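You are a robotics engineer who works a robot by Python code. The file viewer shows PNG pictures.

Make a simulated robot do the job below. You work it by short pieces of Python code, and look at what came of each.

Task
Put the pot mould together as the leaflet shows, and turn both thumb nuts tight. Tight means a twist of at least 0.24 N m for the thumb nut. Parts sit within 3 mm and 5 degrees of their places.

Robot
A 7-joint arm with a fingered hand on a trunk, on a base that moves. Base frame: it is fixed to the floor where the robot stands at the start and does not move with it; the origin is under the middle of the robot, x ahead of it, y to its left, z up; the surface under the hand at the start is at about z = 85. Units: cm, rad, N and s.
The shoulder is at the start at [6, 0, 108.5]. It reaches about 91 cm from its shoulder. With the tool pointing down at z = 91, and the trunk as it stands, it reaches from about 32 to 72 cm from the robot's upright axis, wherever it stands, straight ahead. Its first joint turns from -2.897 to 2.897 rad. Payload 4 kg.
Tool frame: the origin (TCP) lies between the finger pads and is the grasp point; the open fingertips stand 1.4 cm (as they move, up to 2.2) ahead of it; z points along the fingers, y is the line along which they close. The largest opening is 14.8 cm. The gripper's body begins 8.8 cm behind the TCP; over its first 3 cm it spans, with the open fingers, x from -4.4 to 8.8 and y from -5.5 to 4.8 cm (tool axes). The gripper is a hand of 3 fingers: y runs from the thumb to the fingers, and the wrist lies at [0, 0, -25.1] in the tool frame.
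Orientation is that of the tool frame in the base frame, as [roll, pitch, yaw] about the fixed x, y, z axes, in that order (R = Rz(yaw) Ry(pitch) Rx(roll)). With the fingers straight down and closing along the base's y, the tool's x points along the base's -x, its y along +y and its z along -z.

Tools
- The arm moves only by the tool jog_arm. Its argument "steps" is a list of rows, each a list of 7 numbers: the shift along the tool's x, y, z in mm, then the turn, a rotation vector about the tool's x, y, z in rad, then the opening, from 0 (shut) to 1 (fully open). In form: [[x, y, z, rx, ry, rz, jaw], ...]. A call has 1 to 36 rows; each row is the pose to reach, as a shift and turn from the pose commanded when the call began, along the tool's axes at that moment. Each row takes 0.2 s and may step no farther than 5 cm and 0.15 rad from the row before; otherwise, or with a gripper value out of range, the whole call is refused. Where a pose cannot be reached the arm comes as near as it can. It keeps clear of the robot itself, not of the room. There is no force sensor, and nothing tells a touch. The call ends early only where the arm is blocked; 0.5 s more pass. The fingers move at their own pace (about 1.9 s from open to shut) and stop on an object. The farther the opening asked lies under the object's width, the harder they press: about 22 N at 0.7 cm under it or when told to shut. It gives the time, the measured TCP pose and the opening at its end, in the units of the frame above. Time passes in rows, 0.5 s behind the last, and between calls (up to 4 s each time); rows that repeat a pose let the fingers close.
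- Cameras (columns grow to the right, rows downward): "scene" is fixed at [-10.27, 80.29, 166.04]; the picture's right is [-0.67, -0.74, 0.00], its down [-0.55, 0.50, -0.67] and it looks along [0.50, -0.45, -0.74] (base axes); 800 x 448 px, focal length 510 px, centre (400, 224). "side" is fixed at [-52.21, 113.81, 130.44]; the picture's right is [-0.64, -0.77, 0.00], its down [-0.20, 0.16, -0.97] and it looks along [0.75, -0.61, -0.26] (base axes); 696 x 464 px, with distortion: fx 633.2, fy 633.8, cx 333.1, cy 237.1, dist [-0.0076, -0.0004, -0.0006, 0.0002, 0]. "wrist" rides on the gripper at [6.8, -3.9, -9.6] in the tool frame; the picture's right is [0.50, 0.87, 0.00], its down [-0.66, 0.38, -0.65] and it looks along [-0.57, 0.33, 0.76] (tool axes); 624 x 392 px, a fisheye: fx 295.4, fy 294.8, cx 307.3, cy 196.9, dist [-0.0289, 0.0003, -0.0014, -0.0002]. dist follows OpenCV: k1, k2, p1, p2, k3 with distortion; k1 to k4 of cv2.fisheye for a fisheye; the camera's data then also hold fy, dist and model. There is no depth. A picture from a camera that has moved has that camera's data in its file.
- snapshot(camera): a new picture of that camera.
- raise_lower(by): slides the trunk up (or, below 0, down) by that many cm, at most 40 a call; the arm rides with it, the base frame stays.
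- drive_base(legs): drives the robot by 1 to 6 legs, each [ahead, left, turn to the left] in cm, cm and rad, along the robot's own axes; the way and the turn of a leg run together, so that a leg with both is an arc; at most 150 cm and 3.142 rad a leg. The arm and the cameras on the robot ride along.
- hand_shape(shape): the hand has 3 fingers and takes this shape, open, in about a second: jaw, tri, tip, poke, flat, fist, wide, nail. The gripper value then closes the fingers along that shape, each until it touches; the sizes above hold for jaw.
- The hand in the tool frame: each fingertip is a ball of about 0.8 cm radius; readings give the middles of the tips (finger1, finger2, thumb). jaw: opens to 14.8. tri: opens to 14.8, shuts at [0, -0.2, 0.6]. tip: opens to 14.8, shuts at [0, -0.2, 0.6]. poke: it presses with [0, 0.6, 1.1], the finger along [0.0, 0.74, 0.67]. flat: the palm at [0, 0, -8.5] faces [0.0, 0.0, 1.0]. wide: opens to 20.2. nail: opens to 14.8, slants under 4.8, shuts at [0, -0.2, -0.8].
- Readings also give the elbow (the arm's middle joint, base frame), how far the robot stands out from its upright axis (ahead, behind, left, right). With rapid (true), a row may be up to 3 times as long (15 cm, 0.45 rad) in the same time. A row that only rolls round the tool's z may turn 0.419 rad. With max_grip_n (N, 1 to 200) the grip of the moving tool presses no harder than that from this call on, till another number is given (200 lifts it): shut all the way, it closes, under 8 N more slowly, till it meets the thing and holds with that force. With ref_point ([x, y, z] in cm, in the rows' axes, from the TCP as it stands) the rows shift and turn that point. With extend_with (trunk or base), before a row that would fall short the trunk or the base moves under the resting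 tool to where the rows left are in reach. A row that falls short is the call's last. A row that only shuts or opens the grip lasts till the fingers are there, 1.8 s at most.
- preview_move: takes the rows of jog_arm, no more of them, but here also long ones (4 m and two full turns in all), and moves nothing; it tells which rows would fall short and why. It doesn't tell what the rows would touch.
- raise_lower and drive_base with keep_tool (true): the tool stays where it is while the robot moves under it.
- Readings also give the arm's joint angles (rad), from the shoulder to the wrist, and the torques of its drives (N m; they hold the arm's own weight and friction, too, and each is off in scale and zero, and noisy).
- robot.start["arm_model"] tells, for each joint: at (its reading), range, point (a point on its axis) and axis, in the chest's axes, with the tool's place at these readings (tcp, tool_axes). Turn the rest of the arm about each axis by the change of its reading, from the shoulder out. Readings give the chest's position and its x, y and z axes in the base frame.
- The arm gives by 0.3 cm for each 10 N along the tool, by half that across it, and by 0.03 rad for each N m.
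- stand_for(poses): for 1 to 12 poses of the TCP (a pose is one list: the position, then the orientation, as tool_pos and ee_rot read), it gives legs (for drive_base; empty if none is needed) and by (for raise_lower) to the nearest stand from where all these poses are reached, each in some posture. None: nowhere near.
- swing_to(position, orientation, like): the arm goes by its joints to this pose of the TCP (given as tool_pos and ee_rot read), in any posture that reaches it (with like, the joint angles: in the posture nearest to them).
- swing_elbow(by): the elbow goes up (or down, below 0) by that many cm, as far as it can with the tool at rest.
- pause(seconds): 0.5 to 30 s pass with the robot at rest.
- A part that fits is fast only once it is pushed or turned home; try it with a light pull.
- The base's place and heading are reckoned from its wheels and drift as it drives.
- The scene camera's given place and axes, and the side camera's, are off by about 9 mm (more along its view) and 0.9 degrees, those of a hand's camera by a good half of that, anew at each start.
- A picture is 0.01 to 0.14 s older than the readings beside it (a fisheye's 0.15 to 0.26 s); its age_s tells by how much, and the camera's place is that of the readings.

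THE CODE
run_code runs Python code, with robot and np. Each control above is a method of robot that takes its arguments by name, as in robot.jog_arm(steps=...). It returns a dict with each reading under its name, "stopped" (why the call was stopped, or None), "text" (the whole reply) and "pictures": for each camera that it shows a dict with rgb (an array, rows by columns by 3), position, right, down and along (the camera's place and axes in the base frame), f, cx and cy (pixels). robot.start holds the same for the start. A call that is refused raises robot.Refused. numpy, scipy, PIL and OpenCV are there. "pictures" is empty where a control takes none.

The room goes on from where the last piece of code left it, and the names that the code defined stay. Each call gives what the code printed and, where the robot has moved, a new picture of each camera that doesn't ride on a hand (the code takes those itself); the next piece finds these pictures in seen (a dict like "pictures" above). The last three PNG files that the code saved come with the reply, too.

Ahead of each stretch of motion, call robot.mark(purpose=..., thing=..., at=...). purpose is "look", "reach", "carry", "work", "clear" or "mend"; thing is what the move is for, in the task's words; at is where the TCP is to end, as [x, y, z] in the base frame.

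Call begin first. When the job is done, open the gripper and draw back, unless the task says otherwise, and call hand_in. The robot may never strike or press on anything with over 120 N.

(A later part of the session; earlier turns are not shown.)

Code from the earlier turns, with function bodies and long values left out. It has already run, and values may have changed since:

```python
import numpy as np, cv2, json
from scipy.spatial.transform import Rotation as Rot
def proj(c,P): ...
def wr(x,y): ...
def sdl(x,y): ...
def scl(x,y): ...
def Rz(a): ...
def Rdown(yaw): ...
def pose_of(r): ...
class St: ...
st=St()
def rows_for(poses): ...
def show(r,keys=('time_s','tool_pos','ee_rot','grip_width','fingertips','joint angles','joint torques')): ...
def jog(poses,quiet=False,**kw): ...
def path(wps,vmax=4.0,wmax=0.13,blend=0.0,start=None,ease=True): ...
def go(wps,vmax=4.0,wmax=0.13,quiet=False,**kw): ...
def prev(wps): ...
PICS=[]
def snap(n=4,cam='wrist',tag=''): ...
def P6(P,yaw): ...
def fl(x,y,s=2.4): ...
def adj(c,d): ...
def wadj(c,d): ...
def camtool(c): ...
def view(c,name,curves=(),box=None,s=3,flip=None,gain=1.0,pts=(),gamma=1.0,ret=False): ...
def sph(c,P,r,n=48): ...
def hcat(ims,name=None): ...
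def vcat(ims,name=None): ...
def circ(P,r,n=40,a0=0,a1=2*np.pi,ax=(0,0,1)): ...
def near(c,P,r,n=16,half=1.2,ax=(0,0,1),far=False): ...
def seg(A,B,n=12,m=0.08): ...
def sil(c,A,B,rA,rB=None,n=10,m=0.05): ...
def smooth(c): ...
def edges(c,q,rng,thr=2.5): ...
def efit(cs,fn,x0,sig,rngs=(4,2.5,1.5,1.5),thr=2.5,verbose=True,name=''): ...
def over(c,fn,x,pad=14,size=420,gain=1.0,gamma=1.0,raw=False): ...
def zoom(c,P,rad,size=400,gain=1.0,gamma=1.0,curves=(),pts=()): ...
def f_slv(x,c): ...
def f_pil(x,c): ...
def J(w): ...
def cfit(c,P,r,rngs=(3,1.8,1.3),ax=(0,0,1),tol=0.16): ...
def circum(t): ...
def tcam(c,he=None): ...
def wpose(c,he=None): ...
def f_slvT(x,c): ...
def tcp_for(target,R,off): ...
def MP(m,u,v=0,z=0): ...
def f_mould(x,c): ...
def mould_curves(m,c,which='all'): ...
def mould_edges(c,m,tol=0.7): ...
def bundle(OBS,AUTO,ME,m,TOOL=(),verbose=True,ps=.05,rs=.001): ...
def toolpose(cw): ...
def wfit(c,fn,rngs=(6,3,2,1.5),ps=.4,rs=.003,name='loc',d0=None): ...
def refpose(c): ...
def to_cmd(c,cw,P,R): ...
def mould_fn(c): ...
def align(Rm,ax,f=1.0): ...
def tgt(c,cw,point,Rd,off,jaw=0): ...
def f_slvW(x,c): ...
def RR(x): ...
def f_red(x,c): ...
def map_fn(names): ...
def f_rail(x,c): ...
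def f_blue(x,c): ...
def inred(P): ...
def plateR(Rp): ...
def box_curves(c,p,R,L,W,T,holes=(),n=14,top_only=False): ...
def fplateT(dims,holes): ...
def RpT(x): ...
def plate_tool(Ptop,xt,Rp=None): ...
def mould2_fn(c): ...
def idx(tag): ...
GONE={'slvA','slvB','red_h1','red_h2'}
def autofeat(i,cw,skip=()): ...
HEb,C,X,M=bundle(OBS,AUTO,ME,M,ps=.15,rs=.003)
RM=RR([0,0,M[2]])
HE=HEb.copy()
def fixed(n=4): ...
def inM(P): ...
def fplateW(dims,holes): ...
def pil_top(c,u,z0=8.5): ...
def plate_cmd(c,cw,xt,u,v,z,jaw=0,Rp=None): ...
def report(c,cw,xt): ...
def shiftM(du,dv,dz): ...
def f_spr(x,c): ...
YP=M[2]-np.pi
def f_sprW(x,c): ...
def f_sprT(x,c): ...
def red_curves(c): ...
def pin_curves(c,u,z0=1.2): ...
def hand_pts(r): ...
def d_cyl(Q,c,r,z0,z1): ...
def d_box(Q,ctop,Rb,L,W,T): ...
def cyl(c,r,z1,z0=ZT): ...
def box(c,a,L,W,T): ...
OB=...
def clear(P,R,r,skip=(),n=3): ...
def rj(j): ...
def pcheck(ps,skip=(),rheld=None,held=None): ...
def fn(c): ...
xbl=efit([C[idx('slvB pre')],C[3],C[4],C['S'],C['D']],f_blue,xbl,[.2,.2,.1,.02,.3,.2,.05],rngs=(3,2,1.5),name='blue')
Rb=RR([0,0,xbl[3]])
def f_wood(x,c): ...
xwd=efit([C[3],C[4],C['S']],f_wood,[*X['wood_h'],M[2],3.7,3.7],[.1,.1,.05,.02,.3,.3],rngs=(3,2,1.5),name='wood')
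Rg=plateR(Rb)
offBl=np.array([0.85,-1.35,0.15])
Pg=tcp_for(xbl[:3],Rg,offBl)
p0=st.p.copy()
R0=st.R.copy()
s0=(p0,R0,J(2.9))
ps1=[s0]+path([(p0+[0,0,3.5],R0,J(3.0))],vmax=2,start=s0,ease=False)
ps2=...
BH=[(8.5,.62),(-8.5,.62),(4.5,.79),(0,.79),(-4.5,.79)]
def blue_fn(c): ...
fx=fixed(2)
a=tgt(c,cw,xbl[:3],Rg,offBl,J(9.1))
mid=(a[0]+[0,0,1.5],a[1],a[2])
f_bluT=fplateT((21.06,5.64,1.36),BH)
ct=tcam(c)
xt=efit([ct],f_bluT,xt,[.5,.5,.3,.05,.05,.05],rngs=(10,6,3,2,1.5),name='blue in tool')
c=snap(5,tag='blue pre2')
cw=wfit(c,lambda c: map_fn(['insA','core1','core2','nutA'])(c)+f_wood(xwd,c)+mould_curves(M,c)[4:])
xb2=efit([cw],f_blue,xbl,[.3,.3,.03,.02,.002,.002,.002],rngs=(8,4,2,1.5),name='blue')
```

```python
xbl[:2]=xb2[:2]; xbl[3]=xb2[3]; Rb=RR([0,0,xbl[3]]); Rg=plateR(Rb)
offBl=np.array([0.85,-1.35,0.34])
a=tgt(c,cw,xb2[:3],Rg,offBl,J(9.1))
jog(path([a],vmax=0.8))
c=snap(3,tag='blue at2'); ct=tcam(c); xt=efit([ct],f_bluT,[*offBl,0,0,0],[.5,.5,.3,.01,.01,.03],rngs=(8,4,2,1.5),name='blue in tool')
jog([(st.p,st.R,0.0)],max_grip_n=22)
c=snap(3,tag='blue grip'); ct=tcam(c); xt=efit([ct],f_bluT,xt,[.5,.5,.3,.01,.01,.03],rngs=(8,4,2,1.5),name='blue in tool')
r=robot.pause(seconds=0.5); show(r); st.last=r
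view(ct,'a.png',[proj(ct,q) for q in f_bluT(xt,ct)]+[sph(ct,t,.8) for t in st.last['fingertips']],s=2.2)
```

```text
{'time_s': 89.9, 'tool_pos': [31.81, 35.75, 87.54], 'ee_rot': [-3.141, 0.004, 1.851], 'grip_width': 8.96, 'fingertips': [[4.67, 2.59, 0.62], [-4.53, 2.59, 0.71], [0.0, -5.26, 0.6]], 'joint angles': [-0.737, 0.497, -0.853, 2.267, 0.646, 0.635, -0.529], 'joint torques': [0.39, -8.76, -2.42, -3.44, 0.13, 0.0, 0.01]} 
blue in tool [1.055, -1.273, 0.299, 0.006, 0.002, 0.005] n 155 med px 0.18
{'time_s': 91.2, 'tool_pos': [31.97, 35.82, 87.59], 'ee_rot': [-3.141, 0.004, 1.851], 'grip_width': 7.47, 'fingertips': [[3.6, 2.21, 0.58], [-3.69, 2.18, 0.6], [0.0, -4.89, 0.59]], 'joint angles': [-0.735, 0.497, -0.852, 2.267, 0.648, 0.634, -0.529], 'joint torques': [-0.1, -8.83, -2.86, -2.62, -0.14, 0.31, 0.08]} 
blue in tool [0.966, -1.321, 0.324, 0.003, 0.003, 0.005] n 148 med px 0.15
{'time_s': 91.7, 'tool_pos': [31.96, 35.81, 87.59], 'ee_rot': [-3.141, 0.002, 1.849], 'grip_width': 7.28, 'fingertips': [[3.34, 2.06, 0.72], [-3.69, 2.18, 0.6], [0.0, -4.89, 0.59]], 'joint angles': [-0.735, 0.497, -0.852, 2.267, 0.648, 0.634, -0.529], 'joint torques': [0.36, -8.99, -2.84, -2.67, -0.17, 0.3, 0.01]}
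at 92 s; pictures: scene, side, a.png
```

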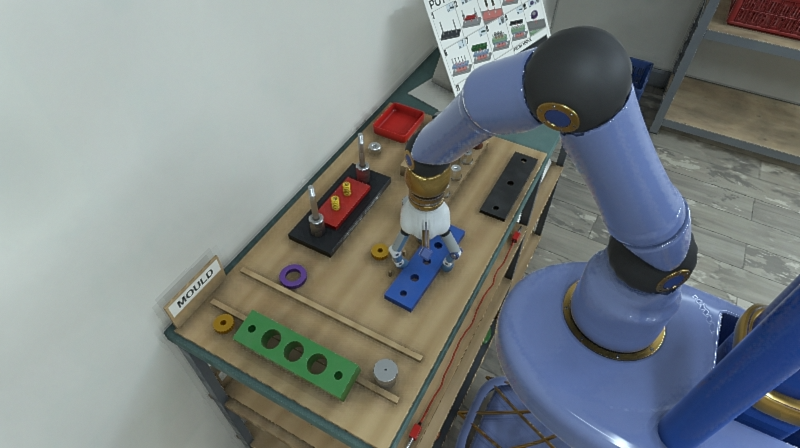

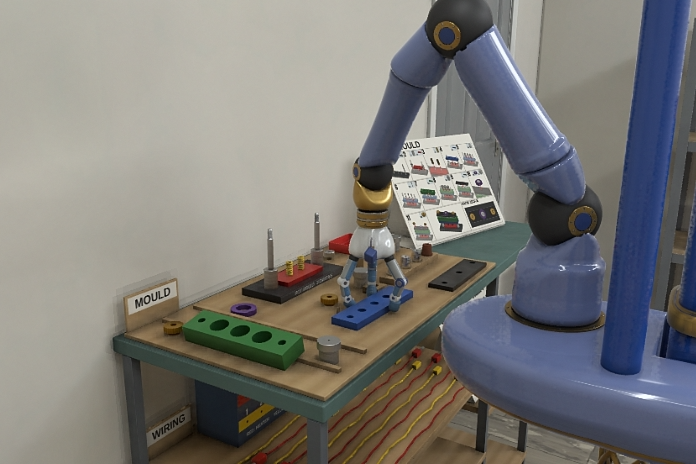

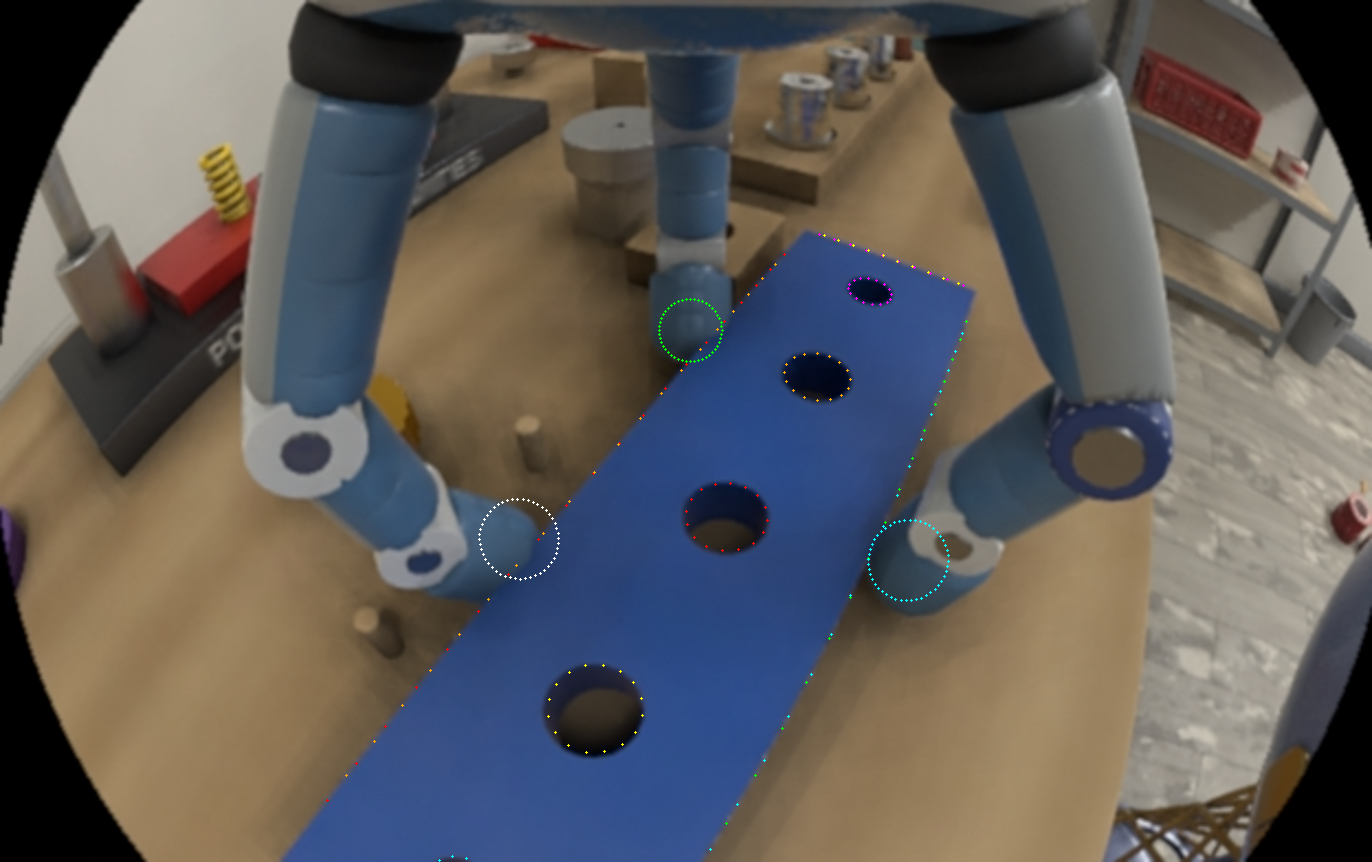

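```python
for i in range(4):
    old=np.array(st.last['fingertips']); r=robot.pause(seconds=0.5); show(r,('time_s','grip_width','fingertips','joint torques')); st.last=r
    if np.abs(np.array(r['fingertips'])-old).max()<0.02: break
c=snap(3,tag='blue grip'); ct=tcam(c); xt=efit([ct],f_bluT,xt,[.5,.5,.3,.01,.01,.03],rngs=(8,4,2,1.5),name='blue in tool')
view(ct,'a.png',[proj(ct,q) for q in f_bluT(xt,ct)]+[sph(ct,t,.8) for t in st.last['fingertips']],s=2.2)
```

```text
{'time_s': 92.2, 'grip_width': 7.12, 'fingertips': [[3.0, 1.98, 0.69], [-3.75, 2.1, 0.57], [0.0, -4.89, 0.59]], 'joint torques': [0.19, -8.49, -2.97, -2.86, -0.18, 0.24, 0.01]} 
{'time_s': 92.7, 'grip_width': 6.15, 'fingertips': [[1.51, 1.88, 0.23], [-1.76, 1.84, 0.25], [0.06, -4.87, 0.62]], 'joint torques': [-0.3, -8.84, -3.26, -3.89, -0.04, 0.16, 0.12]} 
{'time_s': 93.2, 'grip_width': 6.17, 'fingertips': [[1.47, 1.57, 0.31], [-1.92, 1.53, 0.27], [0.0, -4.86, 0.55]], 'joint torques': [0.26, -9.14, -2.78, -3.24, 0.02, 0.26, 0.06]} 
{'time_s': 93.7, 'grip_width': 6.26, 'fingertips': [[1.47, 1.57, 0.31], [-1.96, 1.6, 0.25], [0.01, -5.03, 0.63]], 'joint torques': [-0.33, -9.47, -2.79, -3.12, 0.0, 0.21, 0.08]} 
blue in tool [0.794, -1.717, 0.28, -0.005, 0.003, 0.021] n 142 med px 0.16
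at 94 s; pictures: scene, side, a.png
```

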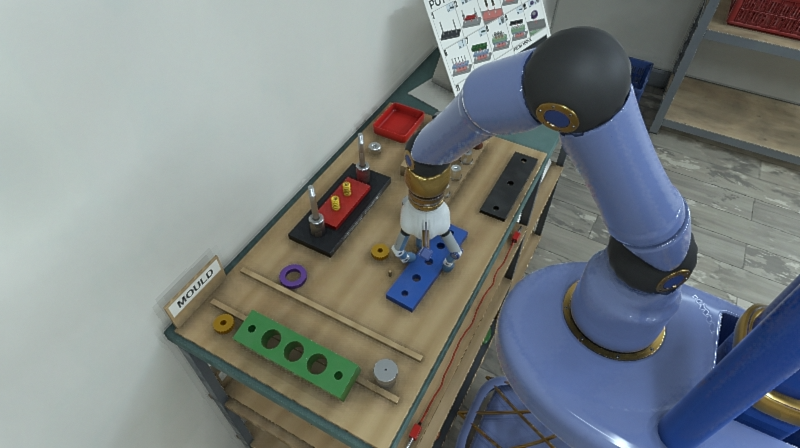

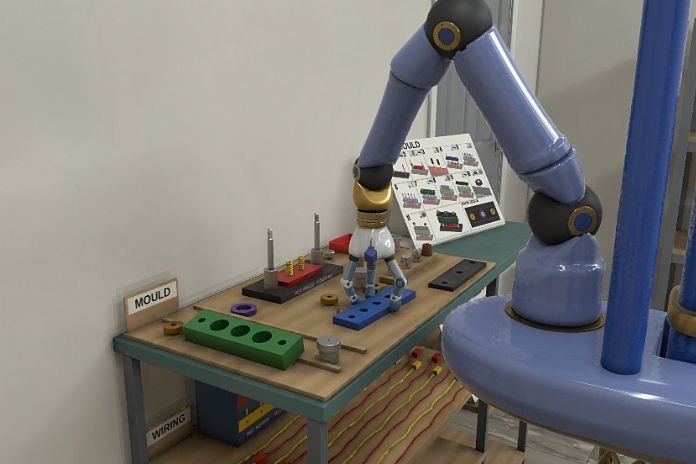

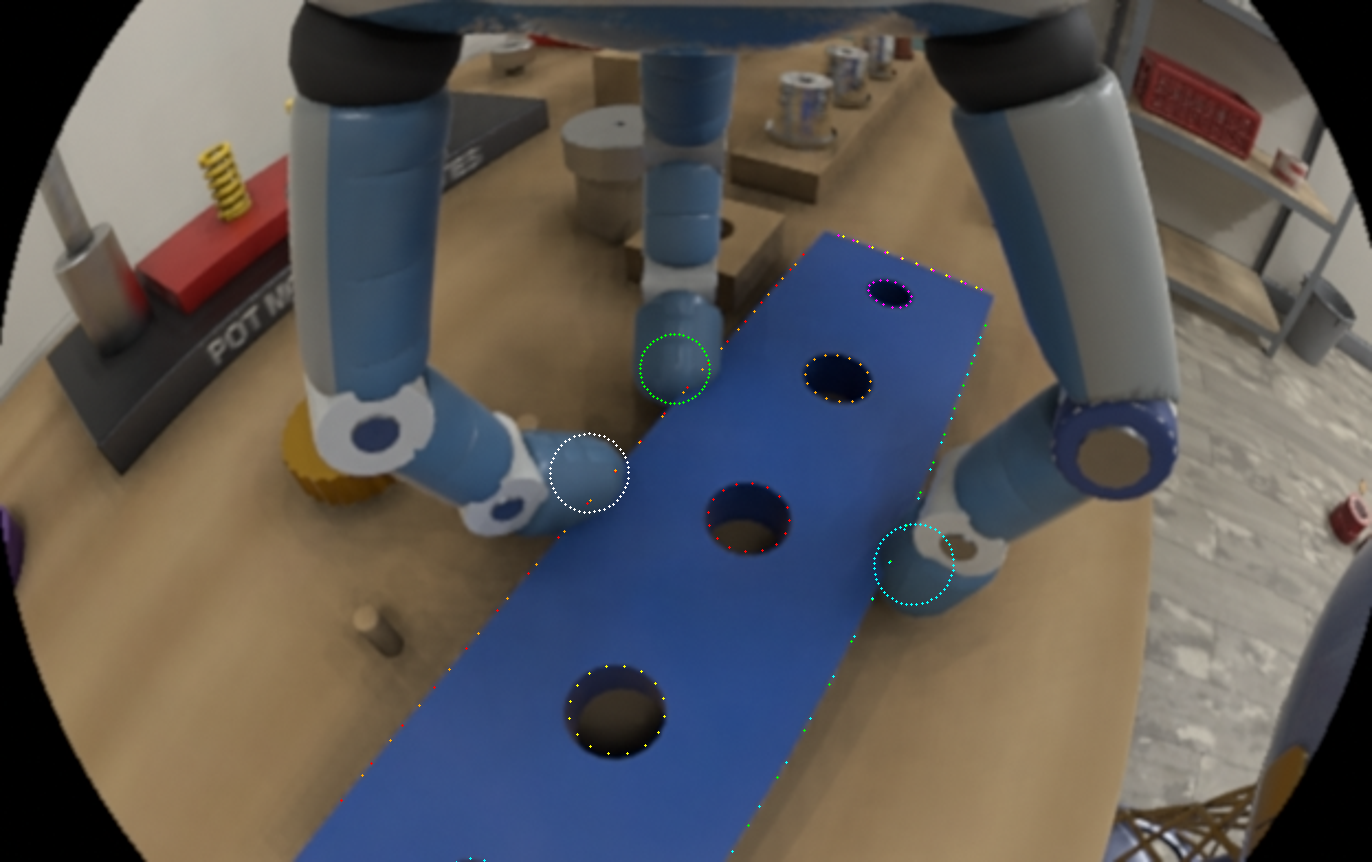

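```python
robot.mark(purpose='carry',thing='blue core plate',at=[float(v) for v in plate_tool(MP(M,0,0,5.4),xt)[0]])
go([(st.p+[0,0,1.5],st.R,0)],vmax=0.5)
c=snap(4,tag='blue lifted'); ct=tcam(c); xt=efit([ct],f_bluT,xt,[.5,.5,.3,.05,.05,.05],rngs=(10,6,3,2,1.5),name='blue in tool')
view(ct,'a.png',[proj(ct,q) for q in f_bluT(xt,ct)]+[sph(ct,t,.8) for t in st.last['fingertips']],s=2.2)
```

```text
{'time_s': 95.1, 'tool_pos': [31.74, 35.88, 89.03], 'ee_rot': [3.14, 0.004, 1.851], 'grip_width': 6.25, 'fingertips': [[1.53, 1.48, 0.35], [-2.01, 1.34, 0.3], [0.01, -5.12, 0.64]], 'joint angles': [-0.78, 0.459, -0.899, 2.262, 0.59, 0.667, -0.48], 'joint torques': [0.31, -9.22, -3.04, -4.55, 0.09, 0.04, 0.05]} 
blue in tool [0.76, -1.814, 0.324, -0.01, 0.004, 0.033] n 143 med px 0.17
at 95 s; pictures: scene, side, a.png
```

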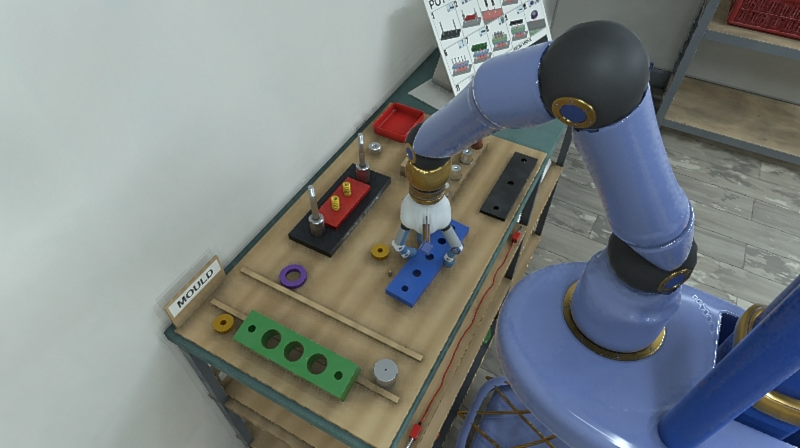

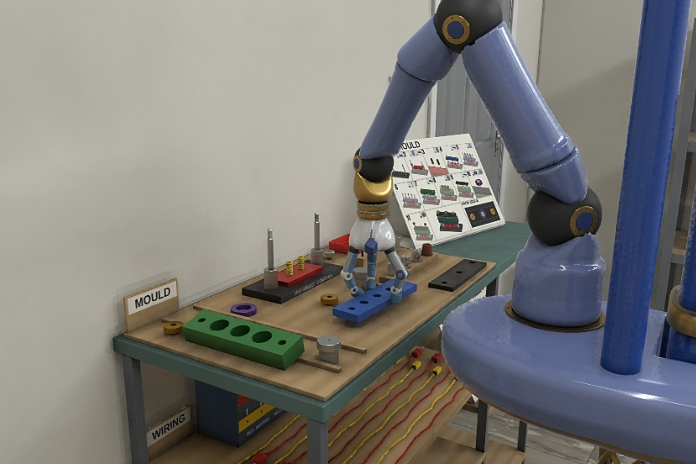

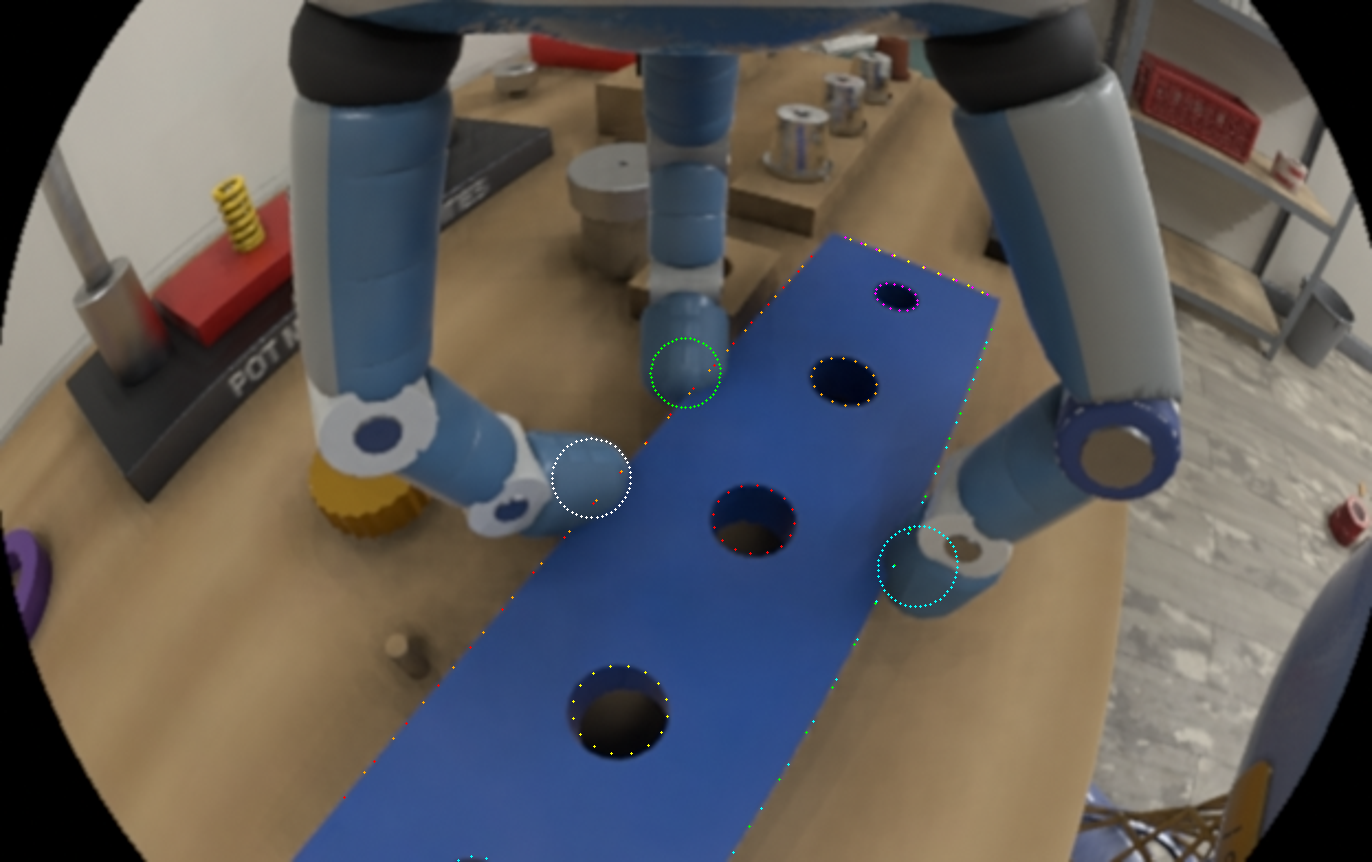

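```python
for k in('blue',): OB.pop(k,None)
GONE|={'blue_h1','blue_h2','blue_h3','blue_h4','blue_h5'}
Pa,Ra=plate_tool(MP(M,0,0,15.0),xt)
P1,_=plate_tool(MP(M,4,-21,5),xt); P2,_=plate_tool(MP(M,1,-11,13),xt); P3,_=plate_tool(MP(M,0,-5.5,15.6),xt)
ps=path([(P1,st.R,0),(P2,Ra,0),(P3,Ra,0),(Pa+[0,0,.5],Ra,0),(Pa,Ra,0)],vmax=2.4)
jog(ps)
def side_feats(c): return map_fn([k for k in('insA','wood_h','core1','core2','core3','nutA','top_h1','top_h2','top_h3','ej1','ej2') if k not in GONE])(c)
def fn(c): return side_feats(c)+[seg(MP(M,-10,-M[5],0),MP(M,10,-M[5],0),24)]+f_wood(xwd,c)[:4]
c=snap(6,tag='blue over'); cw=wfit(c,fn); ct=tcam(c); xt=efit([ct],f_bluT,xt,[.3,.3,.3,.05,.05,.05],rngs=(8,4,2,1.5),name='blue in tool'); e1=report(c,cw,xt)
f_bluW=fplateW((21.06,5.64,1.36),BH)
fx=fixed(); e2=efit(fx,f_bluW,e1,[.4,.4,.4,.04,.04,.04],name='fixed cams: u,v,z,rot')
view(cw,'a.png',[proj(cw,q) for q in fn(cw)]+[proj(ct,q) for q in f_bluT(xt,ct)],s=2.2)
hcat([over(q,f_bluW,e2,pad=25,size=750) for q in fx],'b.png')
```

```text
{'time_s': 98.5, 'tool_pos': [54.47, 38.85, 102.64], 'ee_rot': [-3.132, 0.004, 1.931], 'grip_width': 6.26, 'fingertips': [[1.53, 1.48, 0.35], [-2.08, 1.39, 0.25], [0.01, -5.12, 0.64]], 'joint angles': [-0.321, 0.843, -0.836, 1.087, 0.585, 1.443, -0.412], 'joint torques': [-0.42, -18.84, -4.94, -6.14, 0.04, 0.08, 0.01]} 
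loc shift [ 0.05 -0.05 -0.14] rot [-0.96 -0.06  0.43] n 178 med px 0.21 tcp(map) [ 54.42  38.92 102.49]
blue in tool [0.946, -1.817, 0.069, -0.036, 0.007, 0.033] n 131 med px 0.16
wrist: plate in mould [ 0.19 -0.05 15.07] [-26.14  -0.55   0.58]
fixed cams: u,v,z,rot [0.021, 0.013, 14.959, 0.006, 0.01, 0.002] n 380 med px 0.16
at 98 s; pictures: scene, side, a.png, b.png
```

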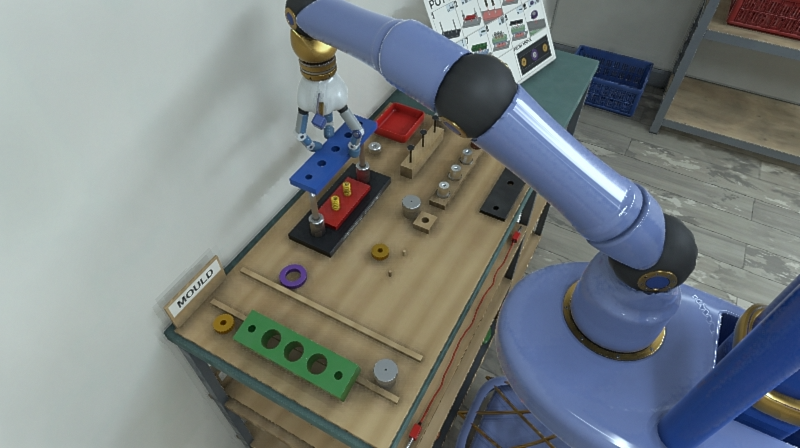

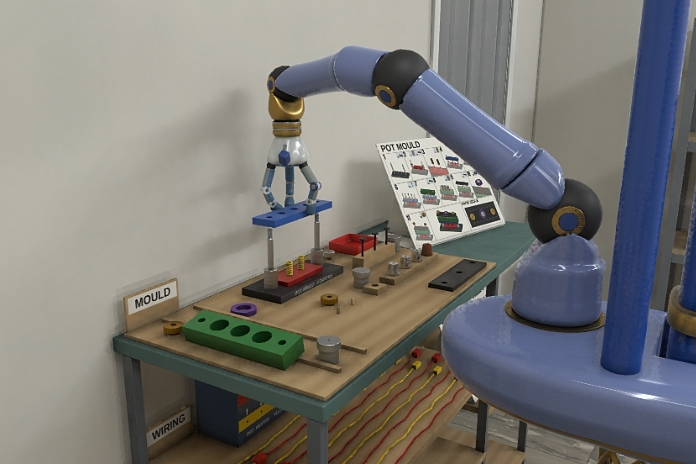

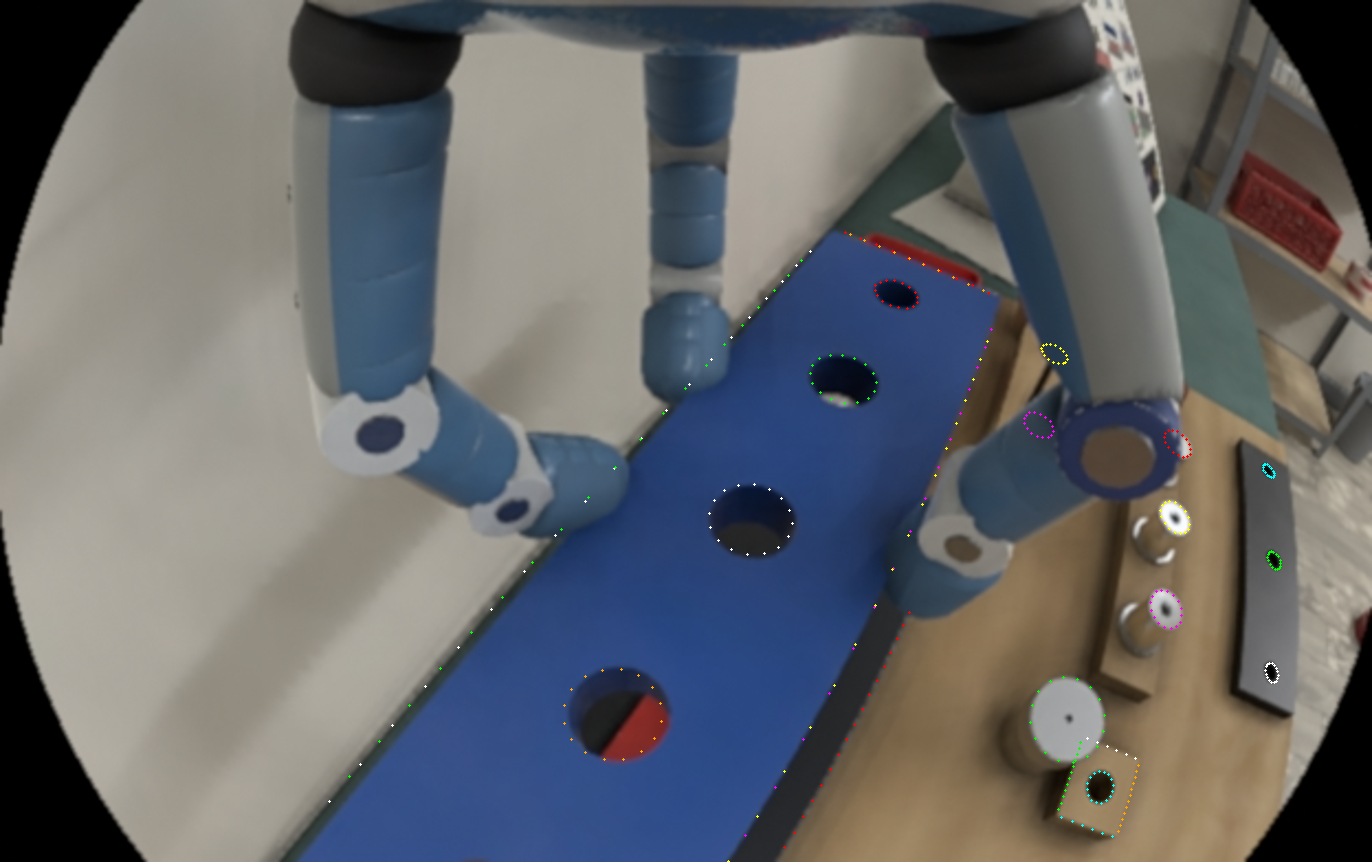

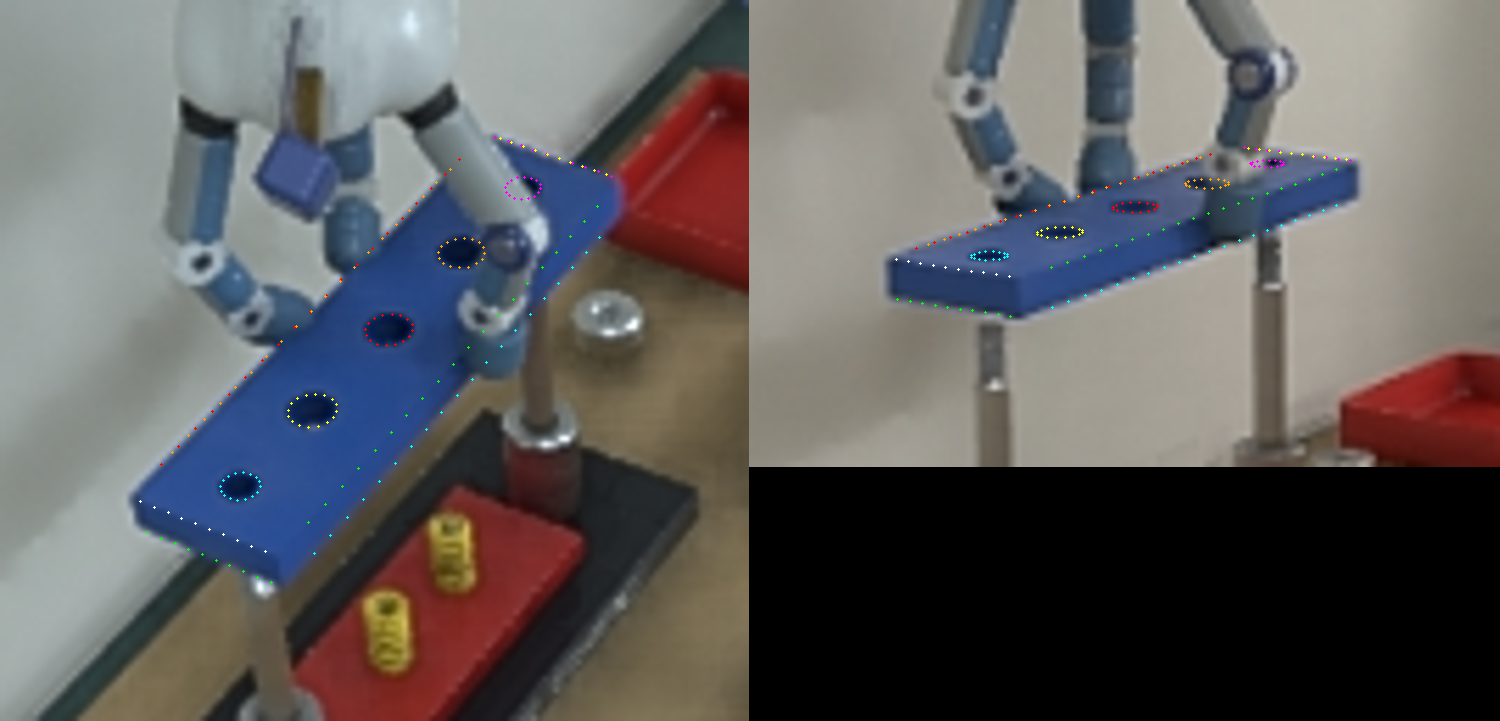

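```python
xt=efit([ct],f_bluT,[0.76,-1.814,0.324,-0.01,0.004,0.033],[.1,.1,.1,.02,.02,.02],rngs=(2,1.5,1.2),name='blue in tool'); e1=report(c,cw,xt)
e=(e1+e2)/2
p1=st.p+shiftM(-e[0],-e[1],-0.6); R1=RM@Rot.from_rotvec(-e[3:]*0.7).as_matrix()@RM.T@st.R
jog([(p1,R1,0)]+path([(p1+[0,0,-3.6],R1,0)],vmax=0.55,start=(p1,R1,0),ease=False))
c=snap(3,tag='blue on'); ct=tcam(c); xt2=efit([ct],f_bluT,xt,[.3,.3,.3,.05,.05,.05],rngs=(2.5,1.5,1.2),name='blue in tool')
fx=fixed(2); e2=efit(fx,f_bluW,[0,0,10.8,0,0,0],[.4,.4,.4,.04,.04,.04],name='fixed cams: u,v,z,rot')
hcat([over(q,f_bluW,e2,pad=25,size=700) for q in fx],'b.png')
```

```text
blue in tool [0.768, -1.822, 0.311, 0.004, -0.007, 0.033] n 132 med px 0.16
wrist: plate in mould [ 0.01 -0.05 14.83] [13.86 13.24  1.32]
{'time_s': 100.5, 'tool_pos': [54.57, 38.92, 98.5], 'ee_rot': [-3.134, -0.002, 1.929], 'grip_width': 6.23, 'fingertips': [[1.53, 1.48, 0.35], [-2.08, 1.39, 0.25], [0.01, -5.12, 0.64]], 'joint angles': [-0.328, 0.869, -0.805, 1.176, 0.602, 1.333, -0.438], 'joint torques': [-0.15, -19.02, -5.02, -6.33, 0.03, 0.13, 0.03]} 
blue in tool [0.761, -1.822, 0.336, 0.006, -0.006, 0.032] n 129 med px 0.15
fixed cams: u,v,z,rot [0.037, 0.051, 10.664, 0.001, 0.005, 0.001] n 377 med px 0.16
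at 101 s; pictures: scene, side, b.png
```

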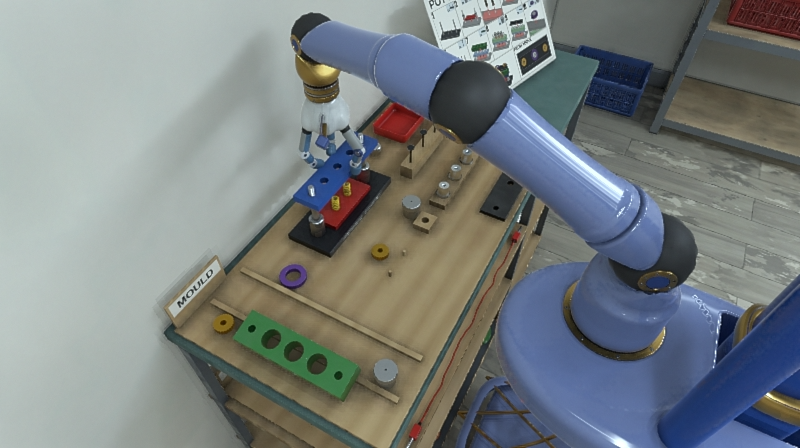

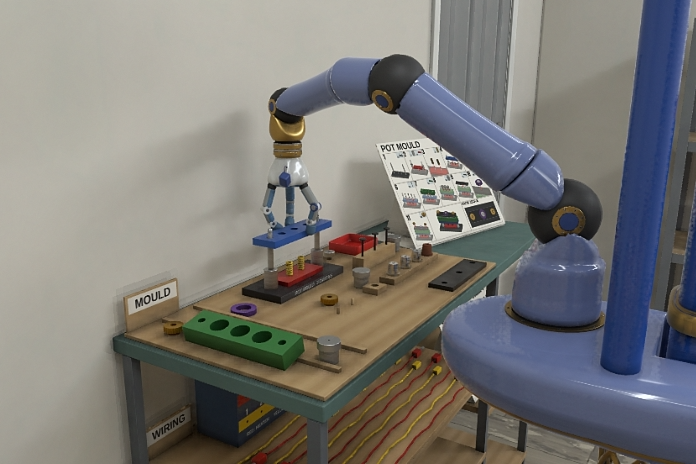

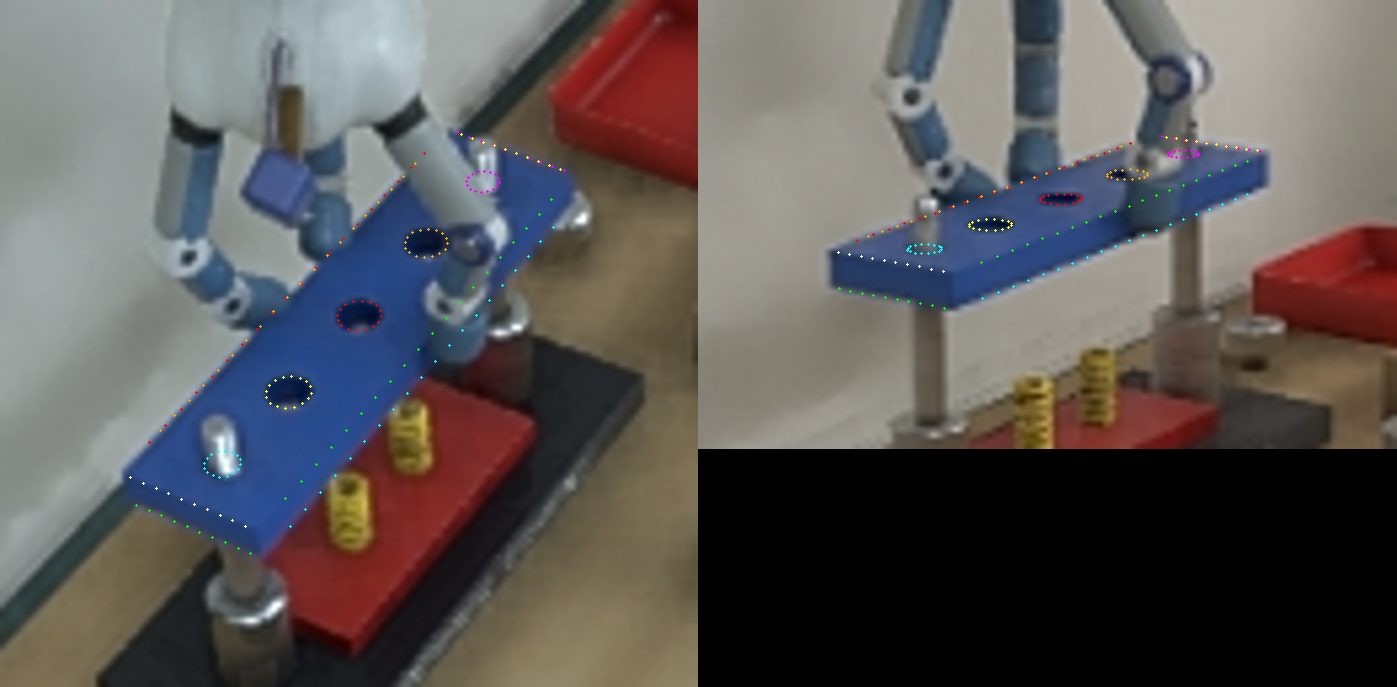

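```python
go([(st.p+shiftM(-.02,-.03,-(e2[2]-5.42)),st.R,0)],vmax=1.1)
fx=fixed(2); e2=efit(fx,f_bluW,[0,0,5.4,0,0,0],[.4,.4,.4,.04,.04,.04],name='fixed cams: u,v,z,rot')
def f_core(x,c):
    T=x[:3]; B=np.array([x[0],x[1],x[6]]); F_=np.array([x[0],x[1],87.25])
    return [circ(T,x[3],20),near(c,F_,x[5],14,1.5)]+sil(c,B,T,x[4],x[3],n=8)
cA=wfit(PICS[idx('sprA pre')],map_fn(['core1','core3','top_h2','top_h3','insA']))
cs=[cA,C[4],C[3],C['S'],C['D']]
xc=efit(cs,f_core,[*X['core1'],1.05,1.25,1.5,87.5],[.1,.1,.1,.1,.1,.1,.02],rngs=(2.5,1.5,1.2),name='core1')
vcat([hcat([over(q,f_core,xc,pad=8,size=300) for q in cs]),hcat([over(q,f_core,xc,pad=8,size=300,raw=True) for q in cs])],'a.png')
OB['bluM']=box(MP(M,0,0,5.4),M[2],21.06,5.64,1.4)
for k in('core1','core2','core3'): OB[k]=cyl(X[k],1.12,89.88)
for dy in np.arange(-.6,1.7,.175):
    R_=Rdown(YP+dy); out=[]
    for k in('core1','core2','core3'): out.append(clear(X[k]+[0,0,-.25],R_,2.6,skip=(k,'crack','board'),n=1)[0])
    OB['cM']=cyl(MP(M,0),1.12,M[3]+8.0)
    out+=[clear(MP(M,u,0,7.75),R_,2.5,skip=('bluM',),n=1)[0] for u in(4.5,-4.5)]
    OB.pop('cM'); print('%.2f'%dy,out)
```

```text
{'time_s': 102.0, 'tool_pos': [54.48, 38.86, 93.17], 'ee_rot': [-3.135, -0.004, 1.933], 'grip_width': 6.23, 'fingertips': [[1.53, 1.48, 0.35], [-2.08, 1.39, 0.25], [0.01, -5.12, 0.64]], 'joint angles': [-0.339, 0.93, -0.796, 1.25, 0.656, 1.225, -0.48], 'joint torques': [0.07, -16.98, -4.6, -5.52, 0.01, 0.07, 0.08]} 
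fixed cams: u,v,z,rot [-0.044, -0.039, 5.484, 0.004, -0.0, 0.001] n 382 med px 0.16
loc shift [ 0.11  0.1  -0.01] rot [ 2.27  0.71 -0.16] n 70 med px 0.19 tcp(map) [41.21  7.04 92.81]
core1 [40.589, 21.239, 89.852, 1.055, 1.193, 1.474, 87.5] n 227 med px 0.12
-0.60 [(0.03, 'core2'), (0.04, 'core3'), (0.02, 'pot'), (-0.84, 'cM'), (-1.25, 'pilR')]
-0.42 [(0.04, 'core2'), (0.05, 'core3'), (0.04, 'pot'), (-0.81, 'cM'), (-1.17, 'pilR')]
-0.25 [(0.35, 'core2'), (0.36, 'core3'), (0.33, 'pot'), (-0.56, 'cM'), (-0.49, 'pilR')]
-0.08 [(0.89, 'core2'), (0.9, 'core3'), (0.86, 'pot'), (-0.03, 'cM'), (0.18, 'pilR')]
0.10 [(1.3, 'insA'), (0.81, 'core1'), (0.81, 'core2'), (0.09, 'pilL'), (-0.12, 'cM')]
0.28 [(1.51, 'insA'), (0.3, 'core1'), (0.29, 'core2'), (-0.59, 'pilL'), (-0.62, 'cM')]
0.45 [(1.92, 'insA'), (0.03, 'core1'), (0.03, 'core2'), (-1.26, 'pilL'), (-0.84, 'cM')]
0.62 [(2.48, 'insA'), (0.06, 'core1'), (0.05, 'core2'), (-1.16, 'pilL'), (-0.81, 'cM')]
0.80 [(2.28, 'core2'), (0.37, 'core1'), (0.36, 'core2'), (-0.48, 'pilL'), (-0.55, 'cM')]
0.97 [(1.74, 'core2'), (0.91, 'core1'), (0.91, 'core2'), (0.19, 'pilL'), (-0.02, 'cM')]
1.15 [(1.27, 'core2'), (1.27, 'core3'), (1.23, 'pot'), (0.12, 'cM'), (0.04, 'pilR')]
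1.32 [(0.91, 'core2'), (0.92, 'core3'), (0.88, 'pot'), (-0.26, 'cM'), (-0.58, 'pilR')]
1.50 [(0.73, 'core2'), (0.73, 'core3'), (0.71, 'pot'), (-0.47, 'cM'), (-1.24, 'pilR')]
1.67 [(0.75, 'core2'), (0.75, 'core3'), (0.73, 'pot'), (-0.45, 'cM'), (-1.12, 'pilR')]
at 102 s; pictures: scene, side, a.png
```

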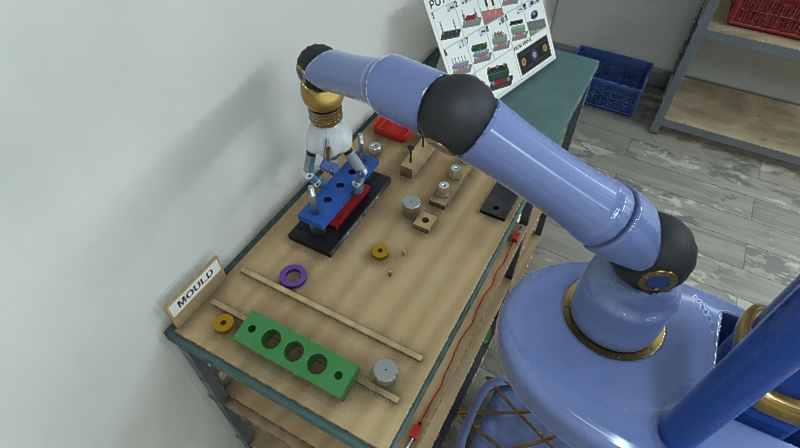

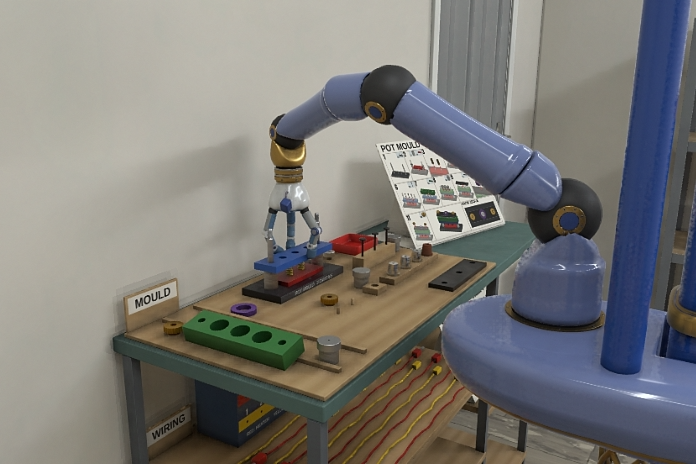

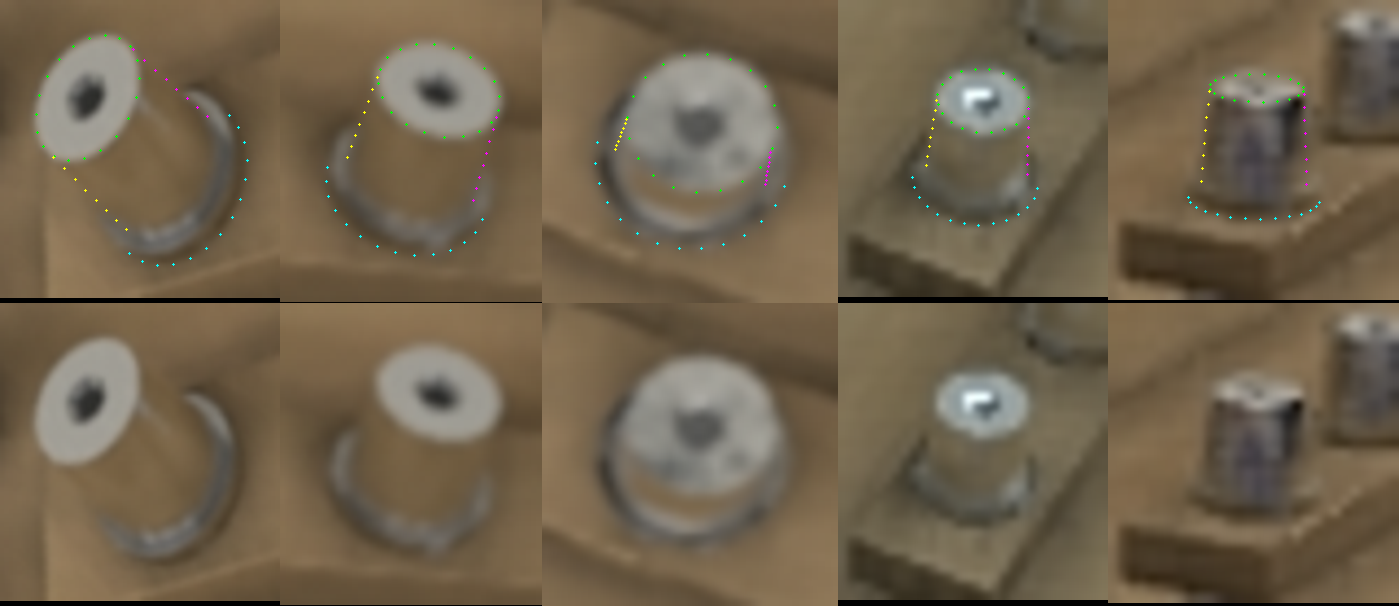

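```python
Rc1=Rdown(YP+1.35)
p0=st.p.copy(); R0=st.R.copy(); s0=(p0,R0,J(9.4))
ps1=[s0]+path([(p0+[0,0,4],R0,J(9.4))],vmax=2,start=s0,ease=False)
ps2=path([(MP(M,-.5,-4,11),Rdown(YP+.1),J(7)),(MP(M,-3,-10,11),Rdown(YP+.6),J(5.5)),(MP(M,-11,-16,9),Rc1,J(4.4)),(X['core1']+[0,0,3.3],Rc1,J(4.2))],start=ps1[-1],vmax=3.5)
assert pcheck(ps1+ps2,skip=('bluM',))>0.5
robot.mark(purpose='clear',thing='blue core plate',at=[float(v) for v in ps1[-1][0]]); jog(ps1,quiet=True)
robot.mark(purpose='reach',thing='first core',at=[float(v) for v in X['core1']+[0,0,-.3]]); jog(ps2)
def f_coreW(x,c):
    T=x[:3]; return [circ(T,1.055,24),near(c,T-[0,0,2.6],1.47,12,1.3)]
c=snap(5,tag='core1 pre'); cc=adj(c,HE)
xb=efit([cc],f_coreW,X['core1'],[.4,.4,.1],rngs=(6,4,2,1.5),name='core')
view(cc,'a.png',[proj(cc,q) for q in f_coreW(xb,cc)],s=2.2)
fx=fixed(3); e2=efit(fx,f_bluW,[0,0,5.4,0,0,0],[.4,.4,.4,.04,.04,.04],name='blue in place: u,v,z,rot')
hcat([over(q,f_bluW,e2,pad=25,size=700,raw=True) for q in fx],'b.png')
```

```text
clearance [(0.77, 'spR'), (1.65, 'pilR'), (1.88, 'spL'), (2.15, 'pilL'), (2.41, 'core1')]
{'time_s': 107.3, 'tool_pos': [40.4, 20.94, 93.14], 'ee_rot': [3.135, -0.002, -3.036], 'grip_width': 4.24, 'fingertips': [[2.51, 1.48, 0.62], [-2.45, 1.59, 0.59], [0.0, -2.92, 0.64]], 'joint angles': [-0.117, 0.454, -0.665, 1.983, 0.38, 0.833, -2.087], 'joint torques': [-0.32, -11.05, -2.58, -4.65, -0.05, -0.05, 0.06]} 
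core [40.287, 21.0, 89.734] n 33 med px 0.17
blue in place: u,v,z,rot [-0.033, -0.064, 5.49, 0.005, -0.0, -0.001] n 394 med px 0.12
at 107 s; pictures: scene, side, a.png, b.png
```

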